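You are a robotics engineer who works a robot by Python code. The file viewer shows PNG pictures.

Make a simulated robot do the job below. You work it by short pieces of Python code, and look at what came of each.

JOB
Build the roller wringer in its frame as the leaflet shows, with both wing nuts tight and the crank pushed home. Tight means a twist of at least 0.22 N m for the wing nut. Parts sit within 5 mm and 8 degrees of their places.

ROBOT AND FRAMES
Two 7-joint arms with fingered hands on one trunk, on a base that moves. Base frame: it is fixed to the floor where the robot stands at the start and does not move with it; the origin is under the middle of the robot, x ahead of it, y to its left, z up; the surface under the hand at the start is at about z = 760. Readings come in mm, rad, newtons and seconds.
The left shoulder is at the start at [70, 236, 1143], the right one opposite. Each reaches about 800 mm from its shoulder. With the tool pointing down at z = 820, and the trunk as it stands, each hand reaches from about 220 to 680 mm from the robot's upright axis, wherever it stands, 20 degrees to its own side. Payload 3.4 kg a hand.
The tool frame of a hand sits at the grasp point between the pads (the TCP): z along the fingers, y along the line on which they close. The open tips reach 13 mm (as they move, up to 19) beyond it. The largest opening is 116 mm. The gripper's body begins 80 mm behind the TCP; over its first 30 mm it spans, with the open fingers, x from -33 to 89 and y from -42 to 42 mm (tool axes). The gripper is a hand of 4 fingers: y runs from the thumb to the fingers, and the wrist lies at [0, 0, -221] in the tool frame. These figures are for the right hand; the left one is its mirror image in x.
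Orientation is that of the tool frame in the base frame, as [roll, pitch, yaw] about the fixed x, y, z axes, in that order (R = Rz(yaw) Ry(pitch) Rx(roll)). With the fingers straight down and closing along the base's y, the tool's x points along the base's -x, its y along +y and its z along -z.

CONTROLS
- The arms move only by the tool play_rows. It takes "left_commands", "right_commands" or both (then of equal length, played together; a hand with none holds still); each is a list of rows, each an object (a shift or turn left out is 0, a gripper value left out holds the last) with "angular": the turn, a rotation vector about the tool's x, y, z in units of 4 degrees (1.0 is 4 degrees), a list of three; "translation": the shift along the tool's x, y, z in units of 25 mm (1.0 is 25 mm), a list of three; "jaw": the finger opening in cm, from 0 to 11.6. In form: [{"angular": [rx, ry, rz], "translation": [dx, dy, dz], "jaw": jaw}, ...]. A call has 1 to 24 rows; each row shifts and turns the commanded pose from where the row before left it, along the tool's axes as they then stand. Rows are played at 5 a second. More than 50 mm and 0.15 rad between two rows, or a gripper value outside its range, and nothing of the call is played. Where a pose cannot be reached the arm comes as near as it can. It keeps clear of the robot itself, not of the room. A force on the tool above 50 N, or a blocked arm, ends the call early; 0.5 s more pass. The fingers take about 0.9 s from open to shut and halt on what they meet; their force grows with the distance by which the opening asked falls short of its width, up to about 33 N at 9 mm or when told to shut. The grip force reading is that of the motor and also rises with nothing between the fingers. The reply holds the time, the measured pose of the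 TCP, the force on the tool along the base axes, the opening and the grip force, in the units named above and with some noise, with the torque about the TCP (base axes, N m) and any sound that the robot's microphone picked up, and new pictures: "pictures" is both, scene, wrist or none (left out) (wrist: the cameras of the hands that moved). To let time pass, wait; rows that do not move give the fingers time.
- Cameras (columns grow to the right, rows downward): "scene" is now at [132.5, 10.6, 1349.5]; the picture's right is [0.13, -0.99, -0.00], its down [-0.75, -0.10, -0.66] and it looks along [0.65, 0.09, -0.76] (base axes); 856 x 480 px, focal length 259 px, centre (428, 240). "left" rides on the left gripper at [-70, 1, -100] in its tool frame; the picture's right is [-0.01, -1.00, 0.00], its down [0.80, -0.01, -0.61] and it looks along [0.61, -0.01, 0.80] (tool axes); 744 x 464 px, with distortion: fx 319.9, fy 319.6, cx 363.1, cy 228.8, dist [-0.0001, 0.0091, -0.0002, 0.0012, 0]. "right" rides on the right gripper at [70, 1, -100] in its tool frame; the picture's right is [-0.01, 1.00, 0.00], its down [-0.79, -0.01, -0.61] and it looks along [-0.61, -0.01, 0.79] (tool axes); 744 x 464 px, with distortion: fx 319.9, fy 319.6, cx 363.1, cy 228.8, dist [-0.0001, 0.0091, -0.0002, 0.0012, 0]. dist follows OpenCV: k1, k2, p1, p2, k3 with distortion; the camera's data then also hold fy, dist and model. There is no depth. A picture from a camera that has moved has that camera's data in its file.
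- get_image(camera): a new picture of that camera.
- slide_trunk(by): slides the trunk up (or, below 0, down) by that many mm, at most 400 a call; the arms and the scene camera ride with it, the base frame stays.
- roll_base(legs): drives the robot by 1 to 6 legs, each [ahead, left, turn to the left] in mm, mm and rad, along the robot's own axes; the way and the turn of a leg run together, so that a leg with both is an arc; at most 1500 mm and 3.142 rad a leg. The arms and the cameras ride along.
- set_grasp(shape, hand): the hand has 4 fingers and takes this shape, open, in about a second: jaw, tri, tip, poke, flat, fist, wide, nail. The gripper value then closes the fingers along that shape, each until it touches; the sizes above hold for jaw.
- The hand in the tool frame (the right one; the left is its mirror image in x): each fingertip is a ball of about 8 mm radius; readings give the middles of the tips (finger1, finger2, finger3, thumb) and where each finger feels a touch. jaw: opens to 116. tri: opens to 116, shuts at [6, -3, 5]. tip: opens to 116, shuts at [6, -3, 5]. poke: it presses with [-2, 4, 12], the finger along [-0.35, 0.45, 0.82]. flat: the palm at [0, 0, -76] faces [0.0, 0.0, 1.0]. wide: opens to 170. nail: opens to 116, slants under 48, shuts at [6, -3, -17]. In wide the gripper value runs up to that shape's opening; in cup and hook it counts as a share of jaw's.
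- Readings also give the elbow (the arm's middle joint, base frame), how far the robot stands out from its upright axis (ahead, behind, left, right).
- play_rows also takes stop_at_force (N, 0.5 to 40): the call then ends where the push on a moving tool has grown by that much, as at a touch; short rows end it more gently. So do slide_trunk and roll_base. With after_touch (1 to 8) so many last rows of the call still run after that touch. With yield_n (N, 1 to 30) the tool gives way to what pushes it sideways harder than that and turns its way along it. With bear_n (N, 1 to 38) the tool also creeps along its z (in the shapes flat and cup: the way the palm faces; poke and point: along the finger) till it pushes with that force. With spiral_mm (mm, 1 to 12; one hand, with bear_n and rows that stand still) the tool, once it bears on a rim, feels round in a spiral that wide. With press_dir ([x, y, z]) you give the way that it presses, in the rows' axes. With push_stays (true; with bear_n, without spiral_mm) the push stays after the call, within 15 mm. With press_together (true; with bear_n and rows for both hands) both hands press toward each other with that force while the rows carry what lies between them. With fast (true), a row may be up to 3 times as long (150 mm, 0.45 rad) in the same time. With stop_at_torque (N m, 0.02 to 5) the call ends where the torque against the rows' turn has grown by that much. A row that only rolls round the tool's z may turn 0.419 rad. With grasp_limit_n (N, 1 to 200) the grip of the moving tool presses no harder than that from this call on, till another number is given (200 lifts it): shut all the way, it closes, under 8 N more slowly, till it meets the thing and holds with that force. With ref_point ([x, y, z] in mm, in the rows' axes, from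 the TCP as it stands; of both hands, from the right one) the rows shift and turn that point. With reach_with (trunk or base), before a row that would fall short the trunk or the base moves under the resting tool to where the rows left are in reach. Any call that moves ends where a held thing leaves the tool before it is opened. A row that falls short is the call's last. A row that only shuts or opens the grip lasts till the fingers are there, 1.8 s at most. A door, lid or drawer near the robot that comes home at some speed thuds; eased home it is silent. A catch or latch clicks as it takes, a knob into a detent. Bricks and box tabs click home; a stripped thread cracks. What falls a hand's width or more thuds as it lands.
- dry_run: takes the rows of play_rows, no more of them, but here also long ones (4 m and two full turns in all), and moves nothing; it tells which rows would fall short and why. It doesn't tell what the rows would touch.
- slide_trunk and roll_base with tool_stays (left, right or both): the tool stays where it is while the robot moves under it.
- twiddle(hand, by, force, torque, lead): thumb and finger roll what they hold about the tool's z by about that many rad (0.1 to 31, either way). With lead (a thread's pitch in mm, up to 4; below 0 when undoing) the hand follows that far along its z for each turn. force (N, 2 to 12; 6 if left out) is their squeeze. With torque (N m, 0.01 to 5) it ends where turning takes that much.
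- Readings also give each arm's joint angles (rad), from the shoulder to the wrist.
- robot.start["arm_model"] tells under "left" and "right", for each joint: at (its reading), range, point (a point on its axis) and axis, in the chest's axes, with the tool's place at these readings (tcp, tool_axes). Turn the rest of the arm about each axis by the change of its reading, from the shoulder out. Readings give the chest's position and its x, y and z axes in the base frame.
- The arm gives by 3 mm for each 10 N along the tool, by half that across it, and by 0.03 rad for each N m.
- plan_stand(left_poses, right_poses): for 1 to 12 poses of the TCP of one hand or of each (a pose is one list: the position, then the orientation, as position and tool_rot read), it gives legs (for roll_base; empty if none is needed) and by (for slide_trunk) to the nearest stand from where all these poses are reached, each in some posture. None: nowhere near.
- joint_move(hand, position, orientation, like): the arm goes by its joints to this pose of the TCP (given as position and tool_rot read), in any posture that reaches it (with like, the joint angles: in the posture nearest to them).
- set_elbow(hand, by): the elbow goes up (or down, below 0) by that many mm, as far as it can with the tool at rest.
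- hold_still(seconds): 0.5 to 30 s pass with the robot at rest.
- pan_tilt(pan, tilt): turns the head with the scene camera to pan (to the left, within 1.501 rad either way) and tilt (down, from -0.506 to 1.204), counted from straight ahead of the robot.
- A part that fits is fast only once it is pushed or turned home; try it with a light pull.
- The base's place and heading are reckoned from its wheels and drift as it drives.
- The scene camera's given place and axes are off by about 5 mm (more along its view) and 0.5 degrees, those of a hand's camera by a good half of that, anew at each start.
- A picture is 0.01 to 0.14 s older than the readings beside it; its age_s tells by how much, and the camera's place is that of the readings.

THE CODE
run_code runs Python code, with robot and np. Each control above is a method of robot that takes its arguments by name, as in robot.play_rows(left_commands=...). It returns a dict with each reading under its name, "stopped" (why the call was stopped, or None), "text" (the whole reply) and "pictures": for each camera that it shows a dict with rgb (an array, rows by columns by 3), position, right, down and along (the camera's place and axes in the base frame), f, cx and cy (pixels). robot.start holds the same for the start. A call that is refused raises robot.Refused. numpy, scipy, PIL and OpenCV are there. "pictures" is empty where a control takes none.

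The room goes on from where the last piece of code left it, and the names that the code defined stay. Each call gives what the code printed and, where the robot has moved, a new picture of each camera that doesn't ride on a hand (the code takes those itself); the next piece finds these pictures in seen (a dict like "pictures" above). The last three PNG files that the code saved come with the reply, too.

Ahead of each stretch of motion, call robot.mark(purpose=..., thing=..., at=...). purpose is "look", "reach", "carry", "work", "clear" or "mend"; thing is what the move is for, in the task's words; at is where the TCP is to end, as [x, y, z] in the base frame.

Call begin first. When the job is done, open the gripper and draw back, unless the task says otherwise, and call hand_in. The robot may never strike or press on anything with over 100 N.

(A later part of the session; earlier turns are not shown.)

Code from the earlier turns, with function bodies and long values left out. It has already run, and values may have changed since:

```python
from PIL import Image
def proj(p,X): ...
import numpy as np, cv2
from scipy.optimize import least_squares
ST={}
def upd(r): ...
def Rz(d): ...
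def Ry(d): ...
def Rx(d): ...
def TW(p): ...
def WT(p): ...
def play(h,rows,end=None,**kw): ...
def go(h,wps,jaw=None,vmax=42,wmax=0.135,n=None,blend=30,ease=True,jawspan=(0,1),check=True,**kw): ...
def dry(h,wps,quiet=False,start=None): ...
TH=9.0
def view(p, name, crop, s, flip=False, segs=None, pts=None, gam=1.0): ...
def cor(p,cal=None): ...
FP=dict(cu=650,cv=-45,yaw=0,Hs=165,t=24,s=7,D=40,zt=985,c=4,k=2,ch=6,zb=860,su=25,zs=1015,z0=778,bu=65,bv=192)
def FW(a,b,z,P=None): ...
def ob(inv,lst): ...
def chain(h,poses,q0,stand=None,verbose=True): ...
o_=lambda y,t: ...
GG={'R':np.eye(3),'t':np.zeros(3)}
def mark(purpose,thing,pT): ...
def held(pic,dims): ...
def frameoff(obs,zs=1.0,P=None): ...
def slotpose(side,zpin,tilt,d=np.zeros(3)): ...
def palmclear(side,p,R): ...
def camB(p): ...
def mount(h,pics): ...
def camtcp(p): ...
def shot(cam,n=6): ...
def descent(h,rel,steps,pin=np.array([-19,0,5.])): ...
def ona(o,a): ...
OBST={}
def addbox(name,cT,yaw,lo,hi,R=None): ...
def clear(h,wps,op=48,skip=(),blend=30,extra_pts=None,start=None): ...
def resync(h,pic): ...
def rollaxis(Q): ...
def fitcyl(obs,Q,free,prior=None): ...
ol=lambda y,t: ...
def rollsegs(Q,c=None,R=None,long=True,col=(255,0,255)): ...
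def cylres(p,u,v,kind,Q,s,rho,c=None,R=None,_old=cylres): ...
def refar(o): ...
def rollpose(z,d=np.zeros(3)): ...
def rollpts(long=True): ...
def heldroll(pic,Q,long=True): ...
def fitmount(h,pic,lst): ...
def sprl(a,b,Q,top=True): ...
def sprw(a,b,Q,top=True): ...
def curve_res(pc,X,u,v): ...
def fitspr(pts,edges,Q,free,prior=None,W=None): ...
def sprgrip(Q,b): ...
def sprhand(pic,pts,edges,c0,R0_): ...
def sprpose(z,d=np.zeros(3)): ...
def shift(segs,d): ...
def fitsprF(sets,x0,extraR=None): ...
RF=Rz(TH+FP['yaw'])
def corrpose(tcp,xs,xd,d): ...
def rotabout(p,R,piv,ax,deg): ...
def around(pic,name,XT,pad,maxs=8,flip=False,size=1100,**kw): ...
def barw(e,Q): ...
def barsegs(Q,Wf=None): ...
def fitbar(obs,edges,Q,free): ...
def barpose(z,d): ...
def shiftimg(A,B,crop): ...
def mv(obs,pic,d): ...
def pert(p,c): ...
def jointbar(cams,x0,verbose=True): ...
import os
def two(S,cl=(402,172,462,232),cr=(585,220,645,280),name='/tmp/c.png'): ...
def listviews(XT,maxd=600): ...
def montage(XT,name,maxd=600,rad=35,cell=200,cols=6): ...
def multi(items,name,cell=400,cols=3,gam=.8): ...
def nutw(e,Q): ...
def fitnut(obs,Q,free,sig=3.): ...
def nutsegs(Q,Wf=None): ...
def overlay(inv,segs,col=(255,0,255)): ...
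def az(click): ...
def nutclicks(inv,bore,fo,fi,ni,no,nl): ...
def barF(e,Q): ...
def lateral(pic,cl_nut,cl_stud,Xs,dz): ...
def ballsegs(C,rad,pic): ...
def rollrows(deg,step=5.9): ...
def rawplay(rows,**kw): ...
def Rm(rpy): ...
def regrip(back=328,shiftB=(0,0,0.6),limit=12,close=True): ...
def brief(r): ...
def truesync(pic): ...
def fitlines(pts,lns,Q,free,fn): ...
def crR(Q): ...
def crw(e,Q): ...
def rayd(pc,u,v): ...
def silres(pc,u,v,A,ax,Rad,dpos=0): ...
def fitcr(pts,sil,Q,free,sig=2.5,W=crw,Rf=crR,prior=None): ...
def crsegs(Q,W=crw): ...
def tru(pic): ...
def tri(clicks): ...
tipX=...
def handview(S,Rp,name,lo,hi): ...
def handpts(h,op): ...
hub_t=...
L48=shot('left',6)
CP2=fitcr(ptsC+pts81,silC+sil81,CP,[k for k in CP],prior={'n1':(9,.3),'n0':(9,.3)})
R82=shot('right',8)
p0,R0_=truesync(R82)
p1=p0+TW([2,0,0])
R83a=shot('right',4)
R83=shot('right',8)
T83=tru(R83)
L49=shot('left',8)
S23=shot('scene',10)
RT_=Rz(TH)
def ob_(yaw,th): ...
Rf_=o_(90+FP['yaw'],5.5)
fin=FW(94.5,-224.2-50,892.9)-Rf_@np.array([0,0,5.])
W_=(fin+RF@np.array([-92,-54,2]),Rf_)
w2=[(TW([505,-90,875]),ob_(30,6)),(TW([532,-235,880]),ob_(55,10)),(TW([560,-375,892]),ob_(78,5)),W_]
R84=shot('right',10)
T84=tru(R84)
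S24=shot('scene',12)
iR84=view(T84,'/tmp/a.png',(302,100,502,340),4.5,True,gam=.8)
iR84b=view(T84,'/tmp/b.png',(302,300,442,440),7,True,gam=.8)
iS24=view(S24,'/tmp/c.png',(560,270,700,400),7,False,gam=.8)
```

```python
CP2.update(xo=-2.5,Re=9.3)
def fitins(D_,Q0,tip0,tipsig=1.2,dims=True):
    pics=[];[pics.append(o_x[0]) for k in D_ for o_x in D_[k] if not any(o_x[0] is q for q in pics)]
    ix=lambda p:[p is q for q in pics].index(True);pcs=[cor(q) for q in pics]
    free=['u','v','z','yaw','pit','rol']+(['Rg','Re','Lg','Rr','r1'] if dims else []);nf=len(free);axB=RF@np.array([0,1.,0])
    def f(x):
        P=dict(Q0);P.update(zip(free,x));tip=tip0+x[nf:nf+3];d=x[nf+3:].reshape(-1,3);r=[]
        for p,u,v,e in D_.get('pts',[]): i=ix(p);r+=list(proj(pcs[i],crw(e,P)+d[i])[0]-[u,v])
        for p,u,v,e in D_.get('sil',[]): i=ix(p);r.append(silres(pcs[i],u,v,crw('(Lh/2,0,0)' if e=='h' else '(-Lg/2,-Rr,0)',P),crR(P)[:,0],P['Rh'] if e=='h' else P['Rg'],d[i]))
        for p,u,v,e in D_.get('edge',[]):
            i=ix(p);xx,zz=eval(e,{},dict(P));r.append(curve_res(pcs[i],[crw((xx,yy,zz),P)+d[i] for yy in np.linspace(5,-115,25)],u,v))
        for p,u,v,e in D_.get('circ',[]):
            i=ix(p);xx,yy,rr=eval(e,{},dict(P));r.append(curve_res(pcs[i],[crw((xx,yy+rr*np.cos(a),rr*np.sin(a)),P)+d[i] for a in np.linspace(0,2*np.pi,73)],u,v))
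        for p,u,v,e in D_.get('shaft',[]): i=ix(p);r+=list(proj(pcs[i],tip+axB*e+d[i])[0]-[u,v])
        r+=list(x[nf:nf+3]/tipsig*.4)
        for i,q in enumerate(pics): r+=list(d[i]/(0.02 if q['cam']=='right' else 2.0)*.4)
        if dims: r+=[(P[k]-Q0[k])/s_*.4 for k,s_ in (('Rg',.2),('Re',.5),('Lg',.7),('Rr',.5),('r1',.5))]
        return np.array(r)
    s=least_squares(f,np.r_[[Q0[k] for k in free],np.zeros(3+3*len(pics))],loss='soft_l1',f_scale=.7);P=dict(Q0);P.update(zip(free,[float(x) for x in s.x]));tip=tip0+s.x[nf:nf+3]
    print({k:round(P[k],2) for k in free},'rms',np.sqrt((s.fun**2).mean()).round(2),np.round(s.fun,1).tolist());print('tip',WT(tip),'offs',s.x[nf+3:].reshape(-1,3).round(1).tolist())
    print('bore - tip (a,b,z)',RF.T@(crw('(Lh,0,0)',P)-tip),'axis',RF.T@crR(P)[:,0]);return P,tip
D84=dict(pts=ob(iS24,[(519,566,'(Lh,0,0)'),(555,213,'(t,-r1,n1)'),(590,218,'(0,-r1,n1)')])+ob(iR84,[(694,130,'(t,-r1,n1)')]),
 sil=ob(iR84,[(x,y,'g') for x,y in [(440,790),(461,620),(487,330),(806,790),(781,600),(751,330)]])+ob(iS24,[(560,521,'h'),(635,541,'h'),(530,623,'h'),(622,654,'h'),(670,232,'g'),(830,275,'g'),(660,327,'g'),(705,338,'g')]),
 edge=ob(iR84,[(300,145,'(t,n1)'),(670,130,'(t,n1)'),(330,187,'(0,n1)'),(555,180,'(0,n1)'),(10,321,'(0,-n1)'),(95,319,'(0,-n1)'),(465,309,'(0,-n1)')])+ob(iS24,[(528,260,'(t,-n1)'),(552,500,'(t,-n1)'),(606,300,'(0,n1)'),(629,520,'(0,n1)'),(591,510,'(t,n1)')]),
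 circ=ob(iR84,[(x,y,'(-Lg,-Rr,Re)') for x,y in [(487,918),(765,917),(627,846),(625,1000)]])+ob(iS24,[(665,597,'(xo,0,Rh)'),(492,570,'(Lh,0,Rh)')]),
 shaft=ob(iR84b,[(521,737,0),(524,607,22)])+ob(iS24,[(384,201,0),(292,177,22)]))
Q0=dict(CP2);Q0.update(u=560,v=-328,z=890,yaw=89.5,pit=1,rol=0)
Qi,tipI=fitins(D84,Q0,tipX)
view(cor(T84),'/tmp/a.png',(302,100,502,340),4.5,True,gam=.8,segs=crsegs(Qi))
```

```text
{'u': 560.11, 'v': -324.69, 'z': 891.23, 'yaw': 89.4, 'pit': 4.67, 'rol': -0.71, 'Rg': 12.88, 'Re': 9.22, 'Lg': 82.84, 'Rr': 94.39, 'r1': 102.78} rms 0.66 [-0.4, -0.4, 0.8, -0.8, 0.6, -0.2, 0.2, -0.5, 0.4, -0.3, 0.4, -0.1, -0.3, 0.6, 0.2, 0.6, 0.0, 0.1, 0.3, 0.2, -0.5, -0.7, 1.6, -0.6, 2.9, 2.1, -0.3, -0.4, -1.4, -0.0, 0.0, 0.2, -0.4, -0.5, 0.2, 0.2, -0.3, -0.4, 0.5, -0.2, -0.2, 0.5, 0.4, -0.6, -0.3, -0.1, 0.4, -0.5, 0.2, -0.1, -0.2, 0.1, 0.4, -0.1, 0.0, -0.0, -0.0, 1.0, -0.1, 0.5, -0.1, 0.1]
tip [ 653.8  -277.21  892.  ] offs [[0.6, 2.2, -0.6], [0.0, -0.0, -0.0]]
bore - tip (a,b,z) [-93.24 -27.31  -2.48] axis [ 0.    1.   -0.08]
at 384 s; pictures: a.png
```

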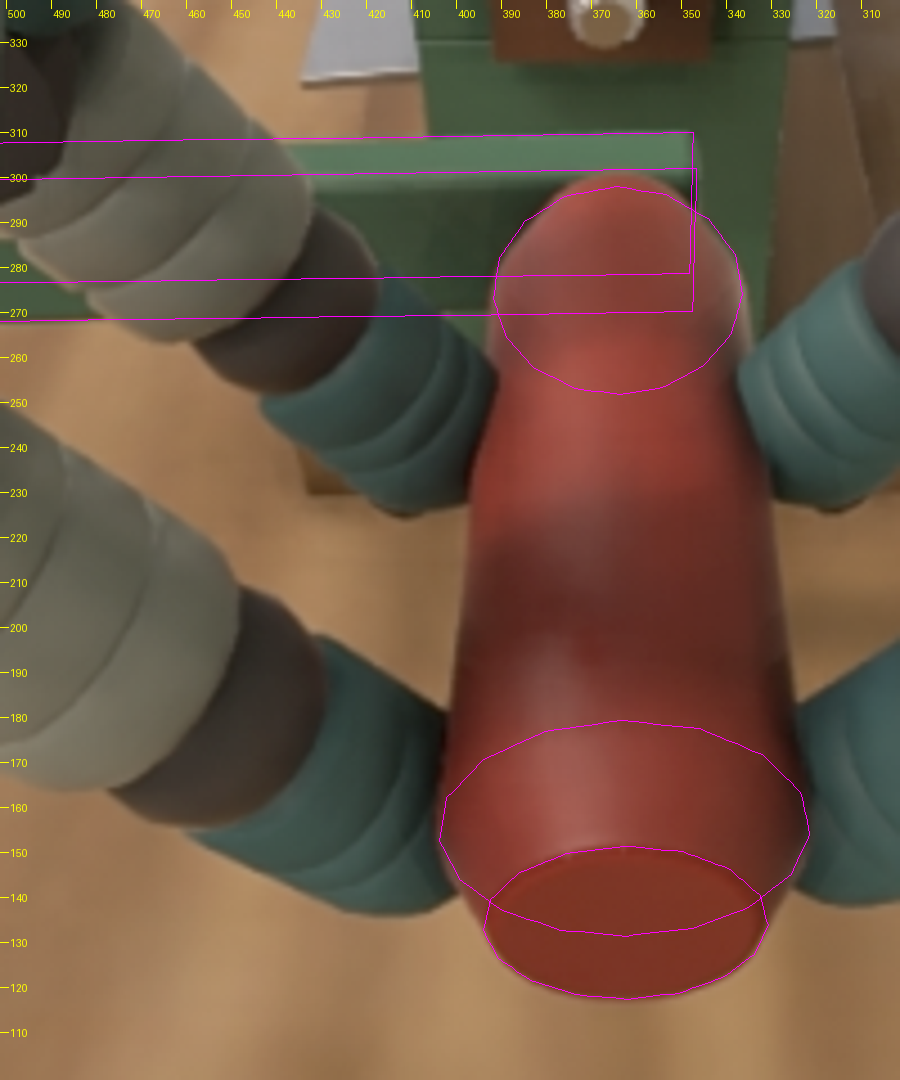

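```python
def aim(tcp,Q,tip,off,pit=0.,rol=0.):
    p,R=tcp;Rc_=crR(Q);B=crw('(Lh,0,0)',Q);Rd=RF@Rz(90)@Ry(pit)@Rx(rol);D_=Rd@Rc_.T
    return tip+RF@np.array(off,float)+D_@(p-B),D_@R
truesync(R84)
Pa=aim(T84['tcp'],Qi,tipI,(0,-4,1.9),pit=-1.2,rol=Qi['rol'])
print(WT(Pa[0]),Pa[1][:,2])
r=go('right',[Pa],vmax=28)
R85=shot('right',10);T85=tru(R85);S25=shot('scene',14)
iR85=view(T85,'/tmp/a.png',(302,100,502,340),4.5,True,gam=.8)
iS25=view(S25,'/tmp/c.png',(585,245,675,320),12,False,gam=.8)
view(T85,'/tmp/b.png',(0,0,744,464),1.5,True,gam=.8)
print(WT(T85['tcp'][0]))
```

```text
[ 748.16 -355.56  896.28] [-0.03  0.2  -0.98]
  > right_touch: [[17.7, 11.2, 3.2], [-17.6, 12.3, 3.5], [-18.2, -12.0, 3.4], [17.5, -11.6, 1.9]]
  > right joints allow a turn about the tool's z of: [5.585, -0.175]
right T [ 747.41 -357.32  896.84] z [-0.001, 0.198, -0.98] y [-1.0, 0.004, 0.002] F [ 0.03  0.2  -0.5 ] M [-0.06, -0.03, 0.0] open 24.4 gf 33.1 q [1.506, 1.299, -1.566, 1.491, 1.738, -1.424, -2.7] t 385.8
[ 747.44 -355.65  897.22]
at 386 s; pictures: scene, a.png, c.png, b.png
```

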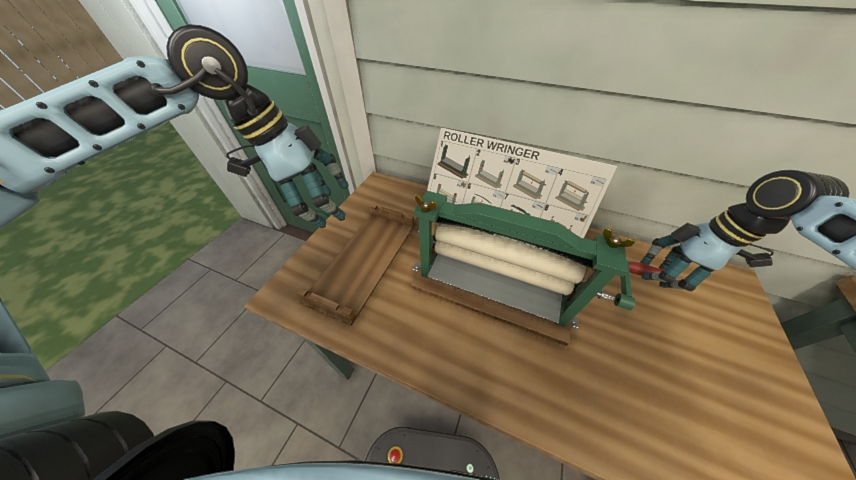

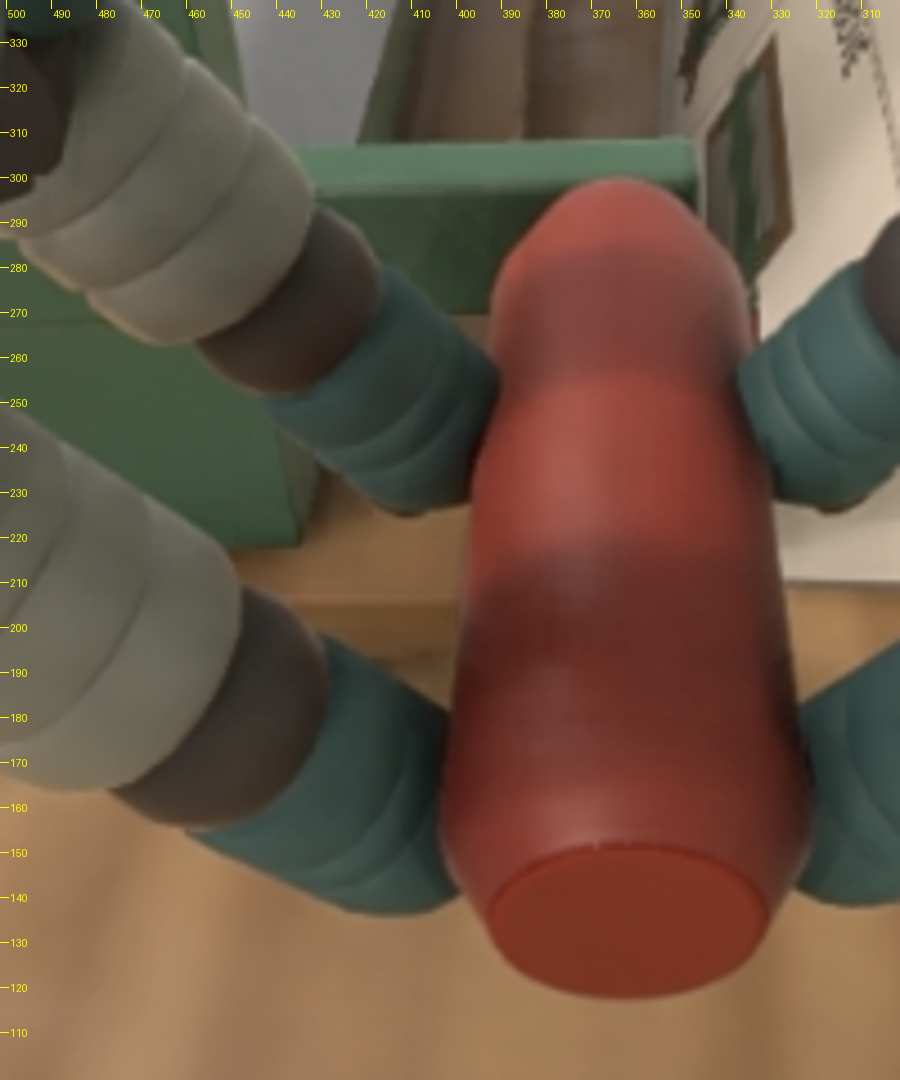

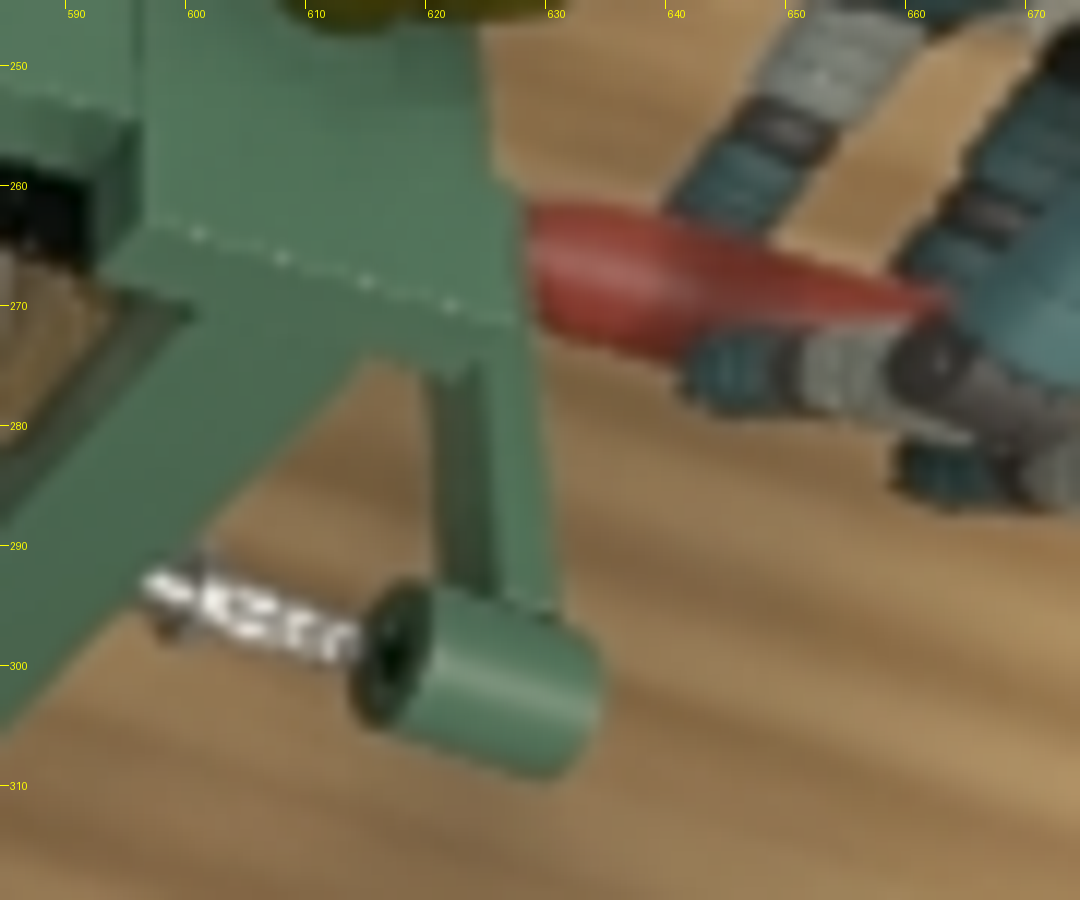

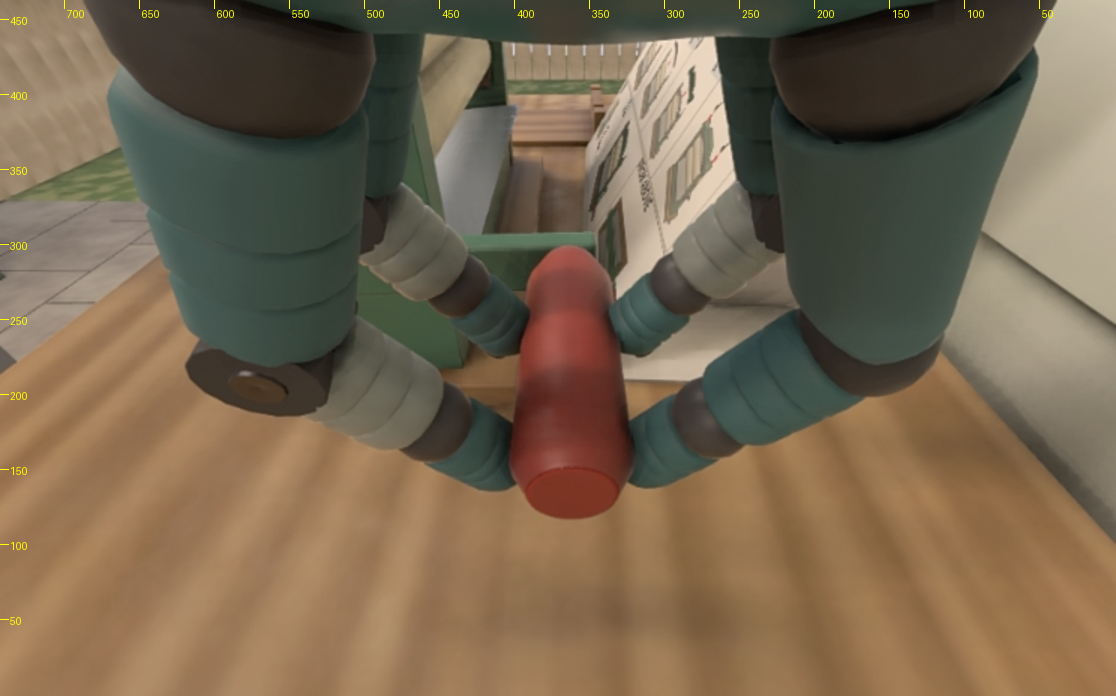

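```python
D85=dict(pts=ob(iS25,[(392,654,'(Lh,0,0)')])+ob(iR85,[(696,137,'(t,-r1,n1)')]),
 sil=ob(iR85,[(x,y,'g') for x,y in [(442,790),(463,620),(489,330),(808,790),(782,600),(752,330)]])+ob(iS25,[(450,590,'h'),(560,620,'h'),(400,735,'h'),(530,776,'h'),(640,208,'g'),(880,270,'g'),(620,350,'g'),(670,363,'g')]),
 edge=ob(iR85,[(305,149,'(t,n1)'),(670,137,'(t,n1)'),(330,192,'(0,n1)'),(555,185,'(0,n1)'),(10,325,'(0,-n1)'),(95,322,'(0,-n1)'),(465,314,'(0,-n1)')])+ob(iS25,[(425,400,'(t,-n1)'),(439,570,'(t,-n1)'),(540,370,'(0,n1)'),(559,590,'(0,n1)'),(497,570,'(t,n1)'),(478,380,'(t,n1)')]),
 circ=ob(iR85,[(x,y,'(-Lg,-Rr,Re)') for x,y in [(487,916),(769,915),(628,842),(626,1000)]])+ob(iS25,[(607,685,'(xo,0,Rh)'),(347,680,'(Lh,0,Rh)'),(433,620,'(Lh,0,Rh)')]),
 shaft=mv(ob(iS24,[(384,201,0),(292,177,22)]),S25,shiftimg(S24,S25,(540,280,612,335))[0]))
print(shiftimg(S24,S25,(540,280,612,335)))
Q0=dict(Qi);Q0.update(u=654,v=-302,z=892,pit=0)
Qj,tipJ=fitins(D85,Q0,tipI,tipsig=0.7,dims=False)
Qk,tipK=fitins({k:[o_x for o_x in v if o_x[0]['cam']=='right'] for k,v in D85.items()},Q0,tipI,tipsig=0.1,dims=False)
# scene alone: offset across the shaft
pc=cor(S25);dS=np.array([0.6,2.2,-0.6])
view(cor(S25),'/tmp/a.png',(592,282,642,317),22,False,gam=.8,segs=[(a+dS,b+dS) for a,b in crsegs(Qj)]+[(tipJ+dS+RF@np.array([0,30,0]),tipJ+dS+RF@np.array([0,-35,0]),(0,255,255))])
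```

```text
(array([0.07, 0.17], dtype=float32), 0.9753424805063915)
{'u': 652.98, 'v': -302.45, 'z': 894.23, 'yaw': 89.55, 'pit': -0.52, 'rol': -0.45} rms 0.69 [-0.3, -0.5, 0.1, -0.3, 0.3, -0.3, 0.6, -0.1, -0.5, 0.5, -0.3, 0.0, 0.0, -0.1, 0.0, 0.5, -0.5, -0.7, 1.2, -0.4, 3.0, 2.1, -0.4, -0.8, -1.5, -0.2, 0.0, -0.0, -0.2, -0.8, -1.1, 0.0, -0.3, -0.3, -0.5, 0.6, -0.1, -0.0, -0.5, 0.0, 0.3, -0.5, -0.2, -0.3, -0.1, -0.1, 0.7, 0.1, -0.0, -0.0, -0.0]
tip [ 653.29 -277.68  891.86] offs [[-0.3, 3.4, 0.5], [-0.0, -0.0, -0.0]]
bore - tip (a,b,z) [-0.12 -3.75  2.56] axis [-0.    1.    0.01]
{'u': 652.98, 'v': -302.46, 'z': 894.37, 'yaw': 89.55, 'pit': -0.54, 'rol': -0.37} rms 0.89 [0.1, -0.3, 0.2, -0.3, 0.6, -0.1, -0.5, 0.5, 1.3, -0.4, 3.0, 2.1, -0.3, -0.7, -1.5, 0.0, -0.3, -0.4, -0.4, -0.0, 0.0, 0.0, 0.0, -0.0, 0.0]
tip [ 653.8  -277.21  892.  ] offs [[0.0, -0.0, 0.0]]
bore - tip (a,b,z) [-0.62 -4.23  2.56] axis [-0.    1.    0.01]
at 386 s; pictures: a.png
```

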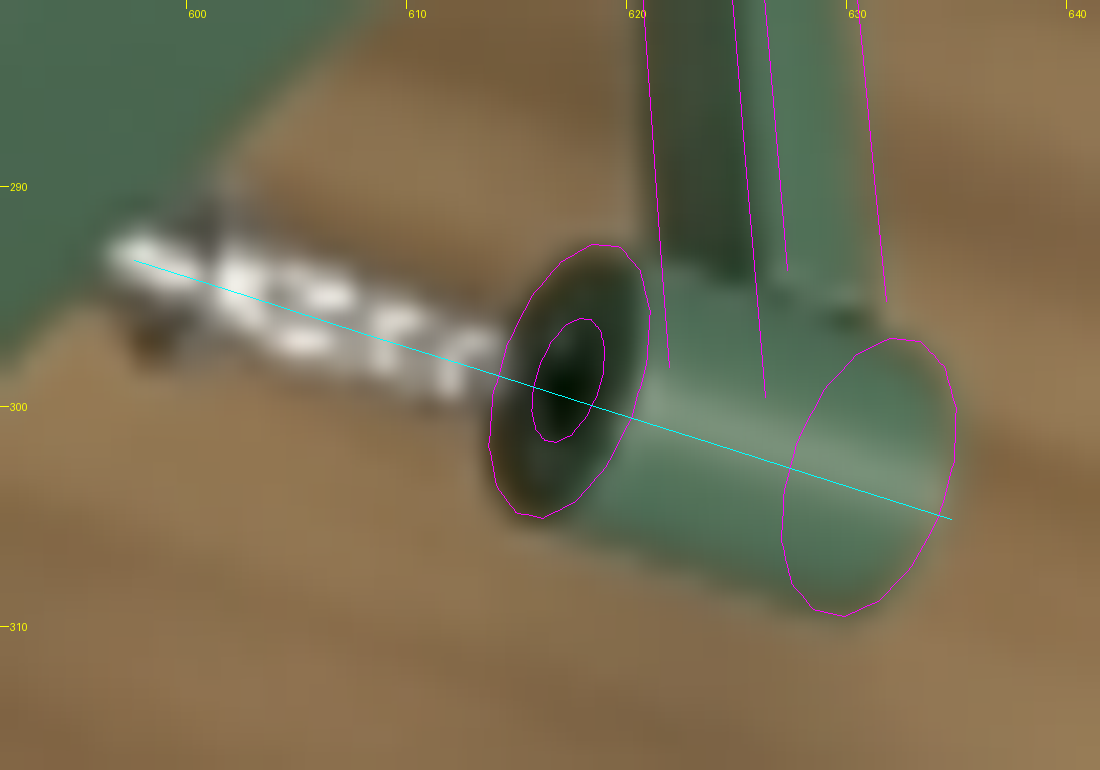

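```python
p0,R0_=truesync(R85)
P1=(p0+RF@np.array([0.3,1.5,-1.8]),R0_);P2=(P1[0]+RF@np.array([0,25,0.3]),R0_)
r=go('right',[P1,P2],n=10,blend=1,stop_at_force=5)
R86=shot('right',10);T86=tru(R86);S26=shot('scene',14)
iR86=view(T86,'/tmp/a.png',(302,100,502,340),4.5,True,gam=.8)
iS26=view(S26,'/tmp/c.png',(585,270,645,320),18,False,gam=.8)
print(RF.T@(T86['tcp'][0]-p0))
```

```text
> right_touch: [[18.7, 12.2, 1.5], [-17.1, 13.4, 4.4], [-18.2, -12.7, 4.4], [17.5, -12.1, 2.4]]
  > right joints allow a turn about the tool's z of: [5.585, -0.349]
right T [ 748.63 -331.6   895.74] z [0.001, 0.198, -0.98] y [-1.0, 0.005, -0.001] F [ 0.35 -0.97 -1.9 ] M [-0.06, -0.0, 0.03] open 24.4 gf 33.0 q [1.497, 1.264, -1.557, 1.525, 1.723, -1.412, -2.63] t 388.1
[ 0.07 25.85 -0.23]
at 388 s; pictures: scene, a.png, c.png
```

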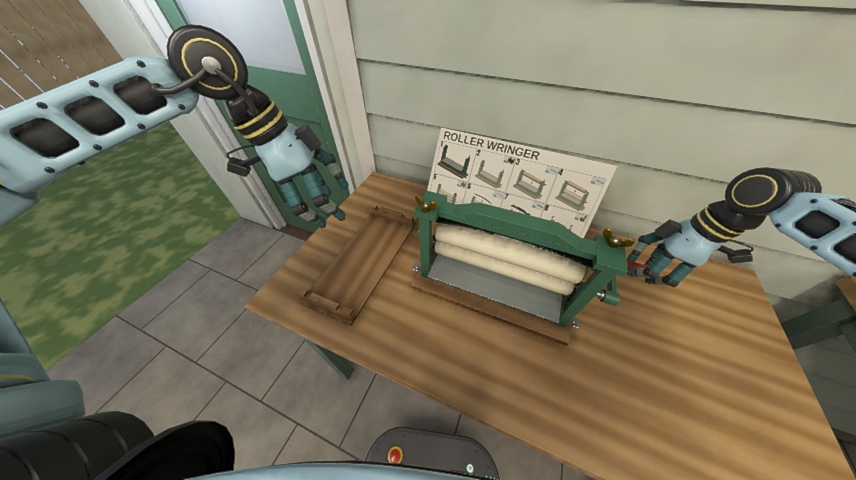

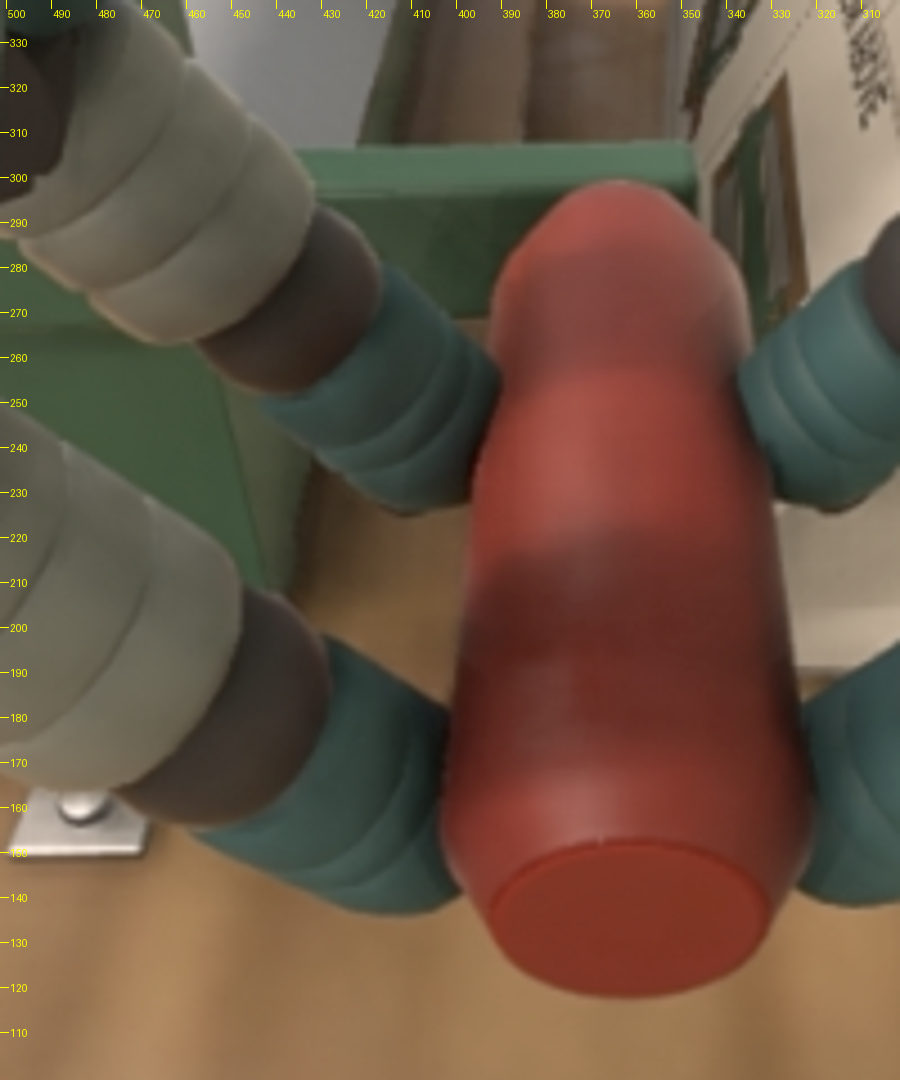

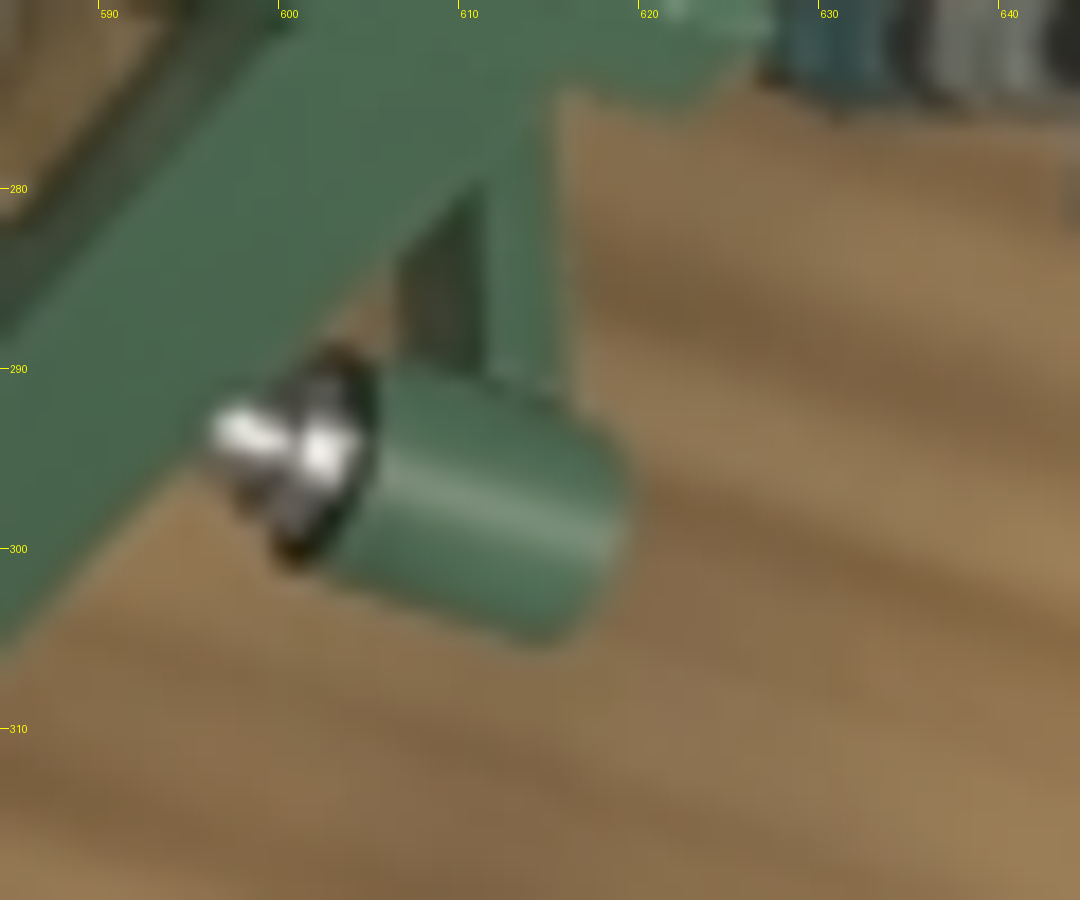

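```python
p0,R0_=truesync(R86)
mark('work','crank',WT(p0+RF@np.array([0,4,0])))
r=go('right',[(p0+RF@np.array([0,7,0]),R0_)],n=7,stop_at_force=12)
print(r['text'][-600:])
R87=shot('right',10);T87=tru(R87);S27=shot('scene',14)
iR87=view(T87,'/tmp/a.png',(302,100,502,340),4.5,True,gam=.8)
iS27=view(S27,'/tmp/c.png',(585,270,645,320),18,False,gam=.8)
print(RF.T@(T87['tcp'][0]-p0))
```

```text
> right_touch: [[18.1, 12.7, 2.2], [-18.3, 11.5, 3.6], [-17.7, -13.2, 3.3], [17.7, -12.4, 2.0]]
  > right joints allow a turn about the tool's z of: [5.585, -0.349]
  > heard: snap
right T [ 748.18 -326.77  894.54] z [0.001, 0.2, -0.98] y [-1.0, 0.005, -0.001] F [ 0.79 -8.43 -0.6 ] M [0.0, 0.02, 0.04] open 24.4 gf 32.7 q [1.494, 1.253, -1.555, 1.529, 1.719, -1.41, -2.615] t 390.0
.4, 2.7], [18.7, -17.0, 2.1]]
right_touch: [[18.1, 12.7, 2.2], [-18.3, 11.5, 3.6], [-17.7, -13.2, 3.3], [17.7, -12.4, 2.0]]
right_joint angles: [1.494, 1.253, -1.555, 1.529, 1.719, -1.41, -2.615]
right_elbow: [543.1, -419.3, 1128.4]
right joints allow a turn about the tool's z of: [5.585, -0.349]
trunk travel left (down, up): [-645.0, 295.0]
robot x, y, heading: [179.5, -50.6, 0.418]
stands out: [556.0, 263.0, 540.0, 547.0]
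chest position: [183.4, -51.7, 1138.1]
chest axes: [[0.9137, 0.4064, -0.0021], [-0.4064, 0.9137, 0.0023], [0.0029, -0.0013, 1.0]]
head pan, tilt: [0.134, 0.853]
heard: snap
[-0.17  2.02 -1.42]
at 390 s; pictures: scene, a.png, c.png
```

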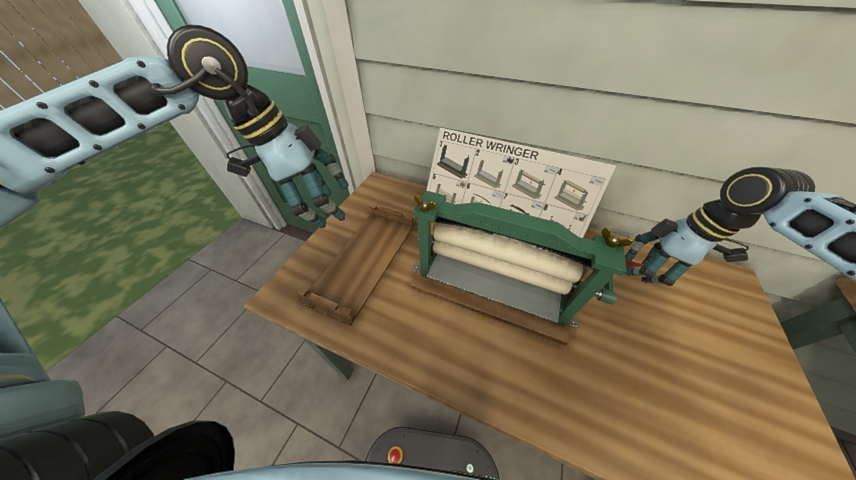

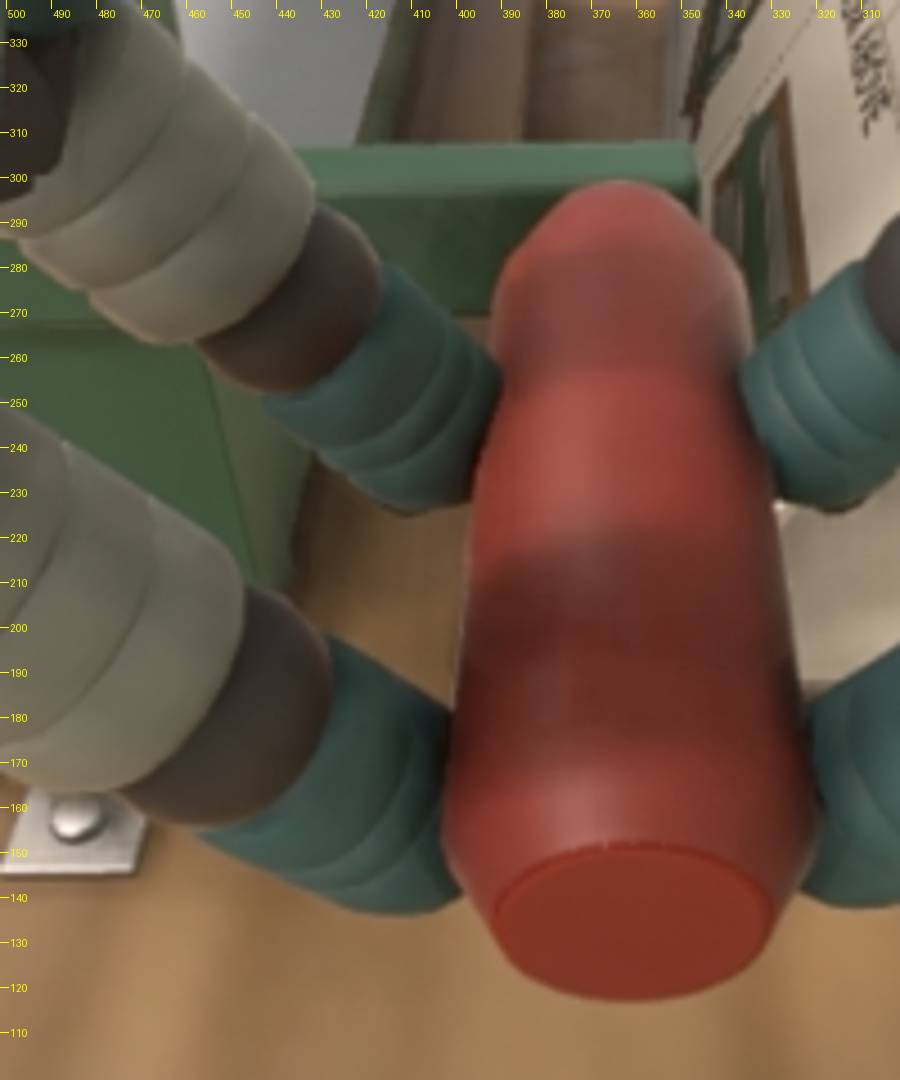

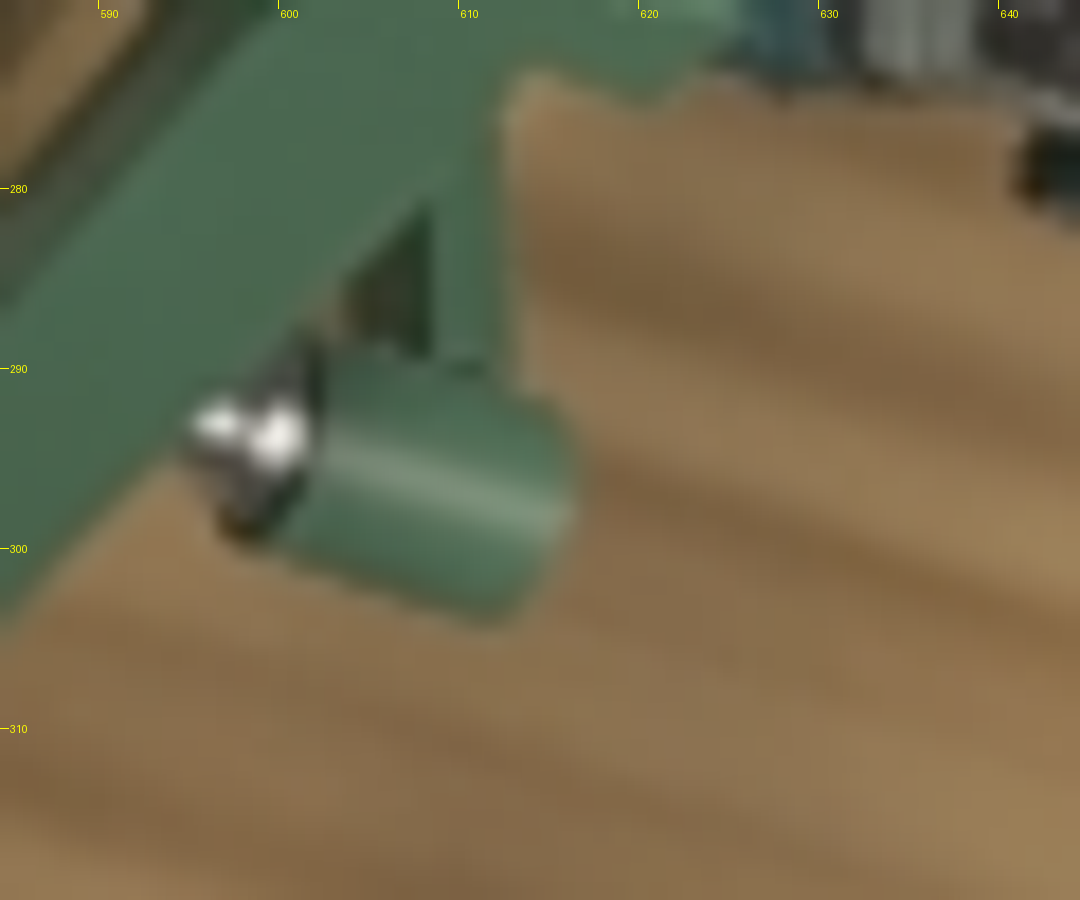

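```python
p0,R0_=T87['tcp']
t=R0_.T@(RF@np.array([0,-1.,0]))/25
rows=[{'translation':[float(x) for x in t*d]} for d in (2,3,2.3)]+[{},{},{}]
r=robot.play_rows(right_commands=rows,stop_at_force=18);upd(r);brief(r);print([l for l in r['text'].split('\n') if 'mean' in l])
R88=shot('right',8);T88=tru(R88);S28=shot('scene',14)
iS28=view(S28,'/tmp/c.png',(585,270,645,320),18,False,gam=.8)
print(RF.T@(T88['tcp'][0]-p0),RF.T@GG['R']@np.array(r['right_mean force']))
```

```text
None t 391.4 T [ 748.  -328.9  896.1] F [-0.6, 2.8, -1.5] M [0.02, 0.01, -0.09] open 23.9 gf 32.5 q7 -2.623 [[17.6, 12.0, 1.9], [-19.1, 11.6, 4.2], [-17.2, -13.1, 4.1], [17.7, -12.4, 2.0]] []
['left_mean force: [-0.47, 0.15, 0.03]', 'right_mean force: [-0.65, 2.32, -1.7]']
[-0.47  1.77  0.35] [-0.3   2.39 -1.7 ]
at 391 s; pictures: scene, c.png
```

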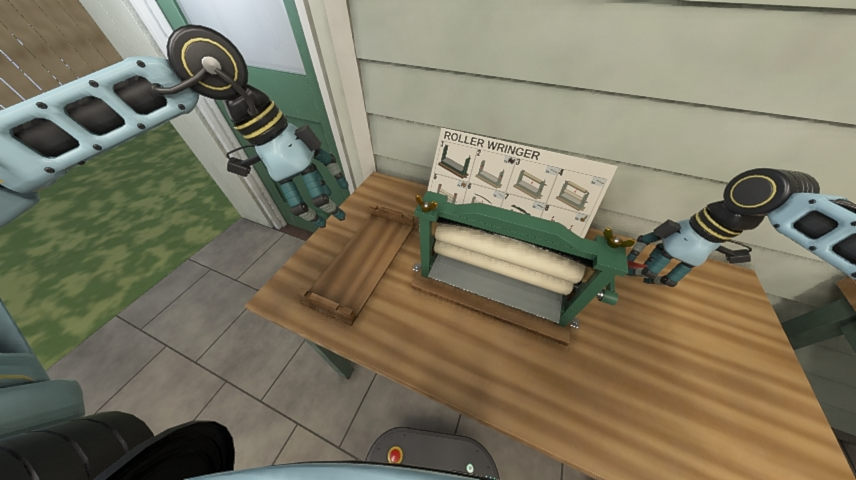

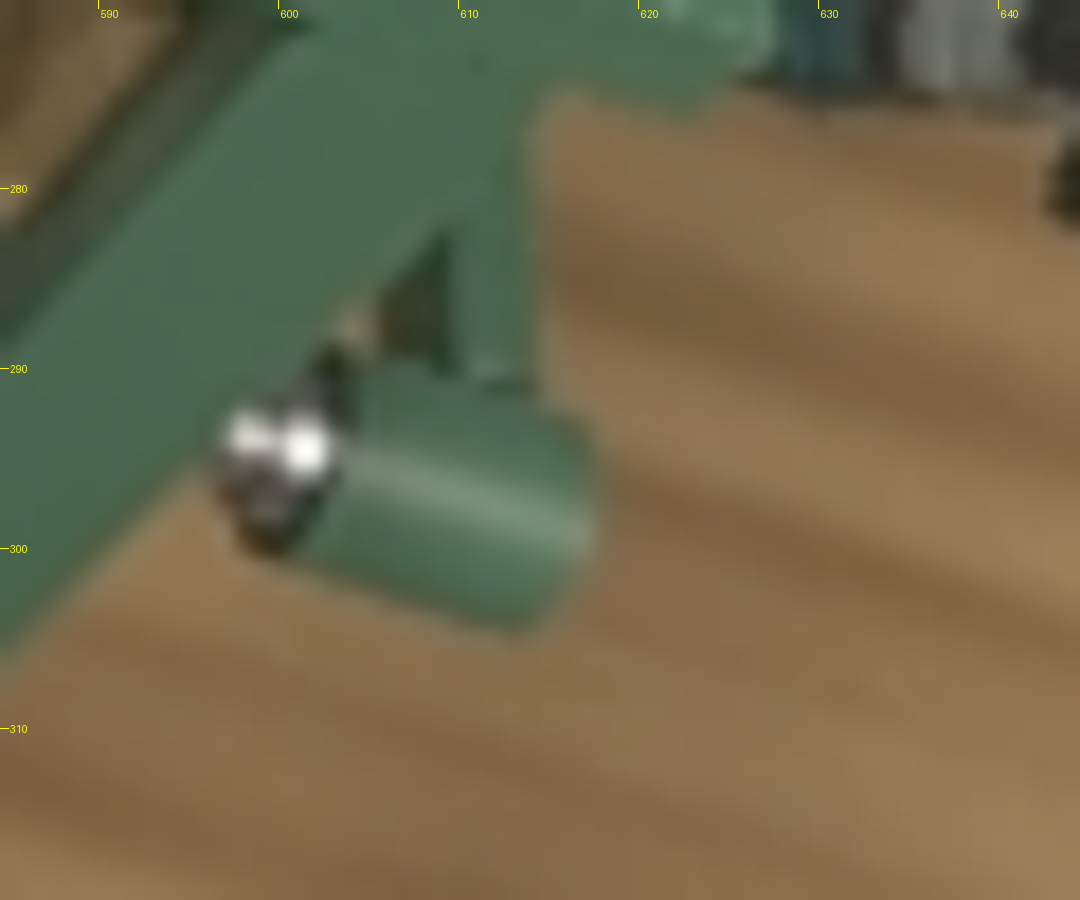

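```python
L50=shot('left',8)
iSa=view(S28,'/tmp/a.png',(410,205,620,325),5.5,False,gam=.8)
iSb=view(S24,'/tmp/b.png',(410,205,620,325),5.5,False,gam=.8)
im=Image.new('RGB',(1200,800));view(L50,'/tmp/t.png',(340,130,440,260),6,True,gam=.8);im.paste(Image.open('/tmp/t.png'),(0,0));view(L48,'/tmp/t.png',(340,130,440,260),6,True,gam=.8);im.paste(Image.open('/tmp/t.png'),(600,0));os.remove('/tmp/t.png');im.save('/tmp/c.png')
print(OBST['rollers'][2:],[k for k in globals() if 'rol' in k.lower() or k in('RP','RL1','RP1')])
```

```text
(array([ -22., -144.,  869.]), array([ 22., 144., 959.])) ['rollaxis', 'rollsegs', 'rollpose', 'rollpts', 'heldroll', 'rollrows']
at 391 s; pictures: a.png, b.png, c.png
```

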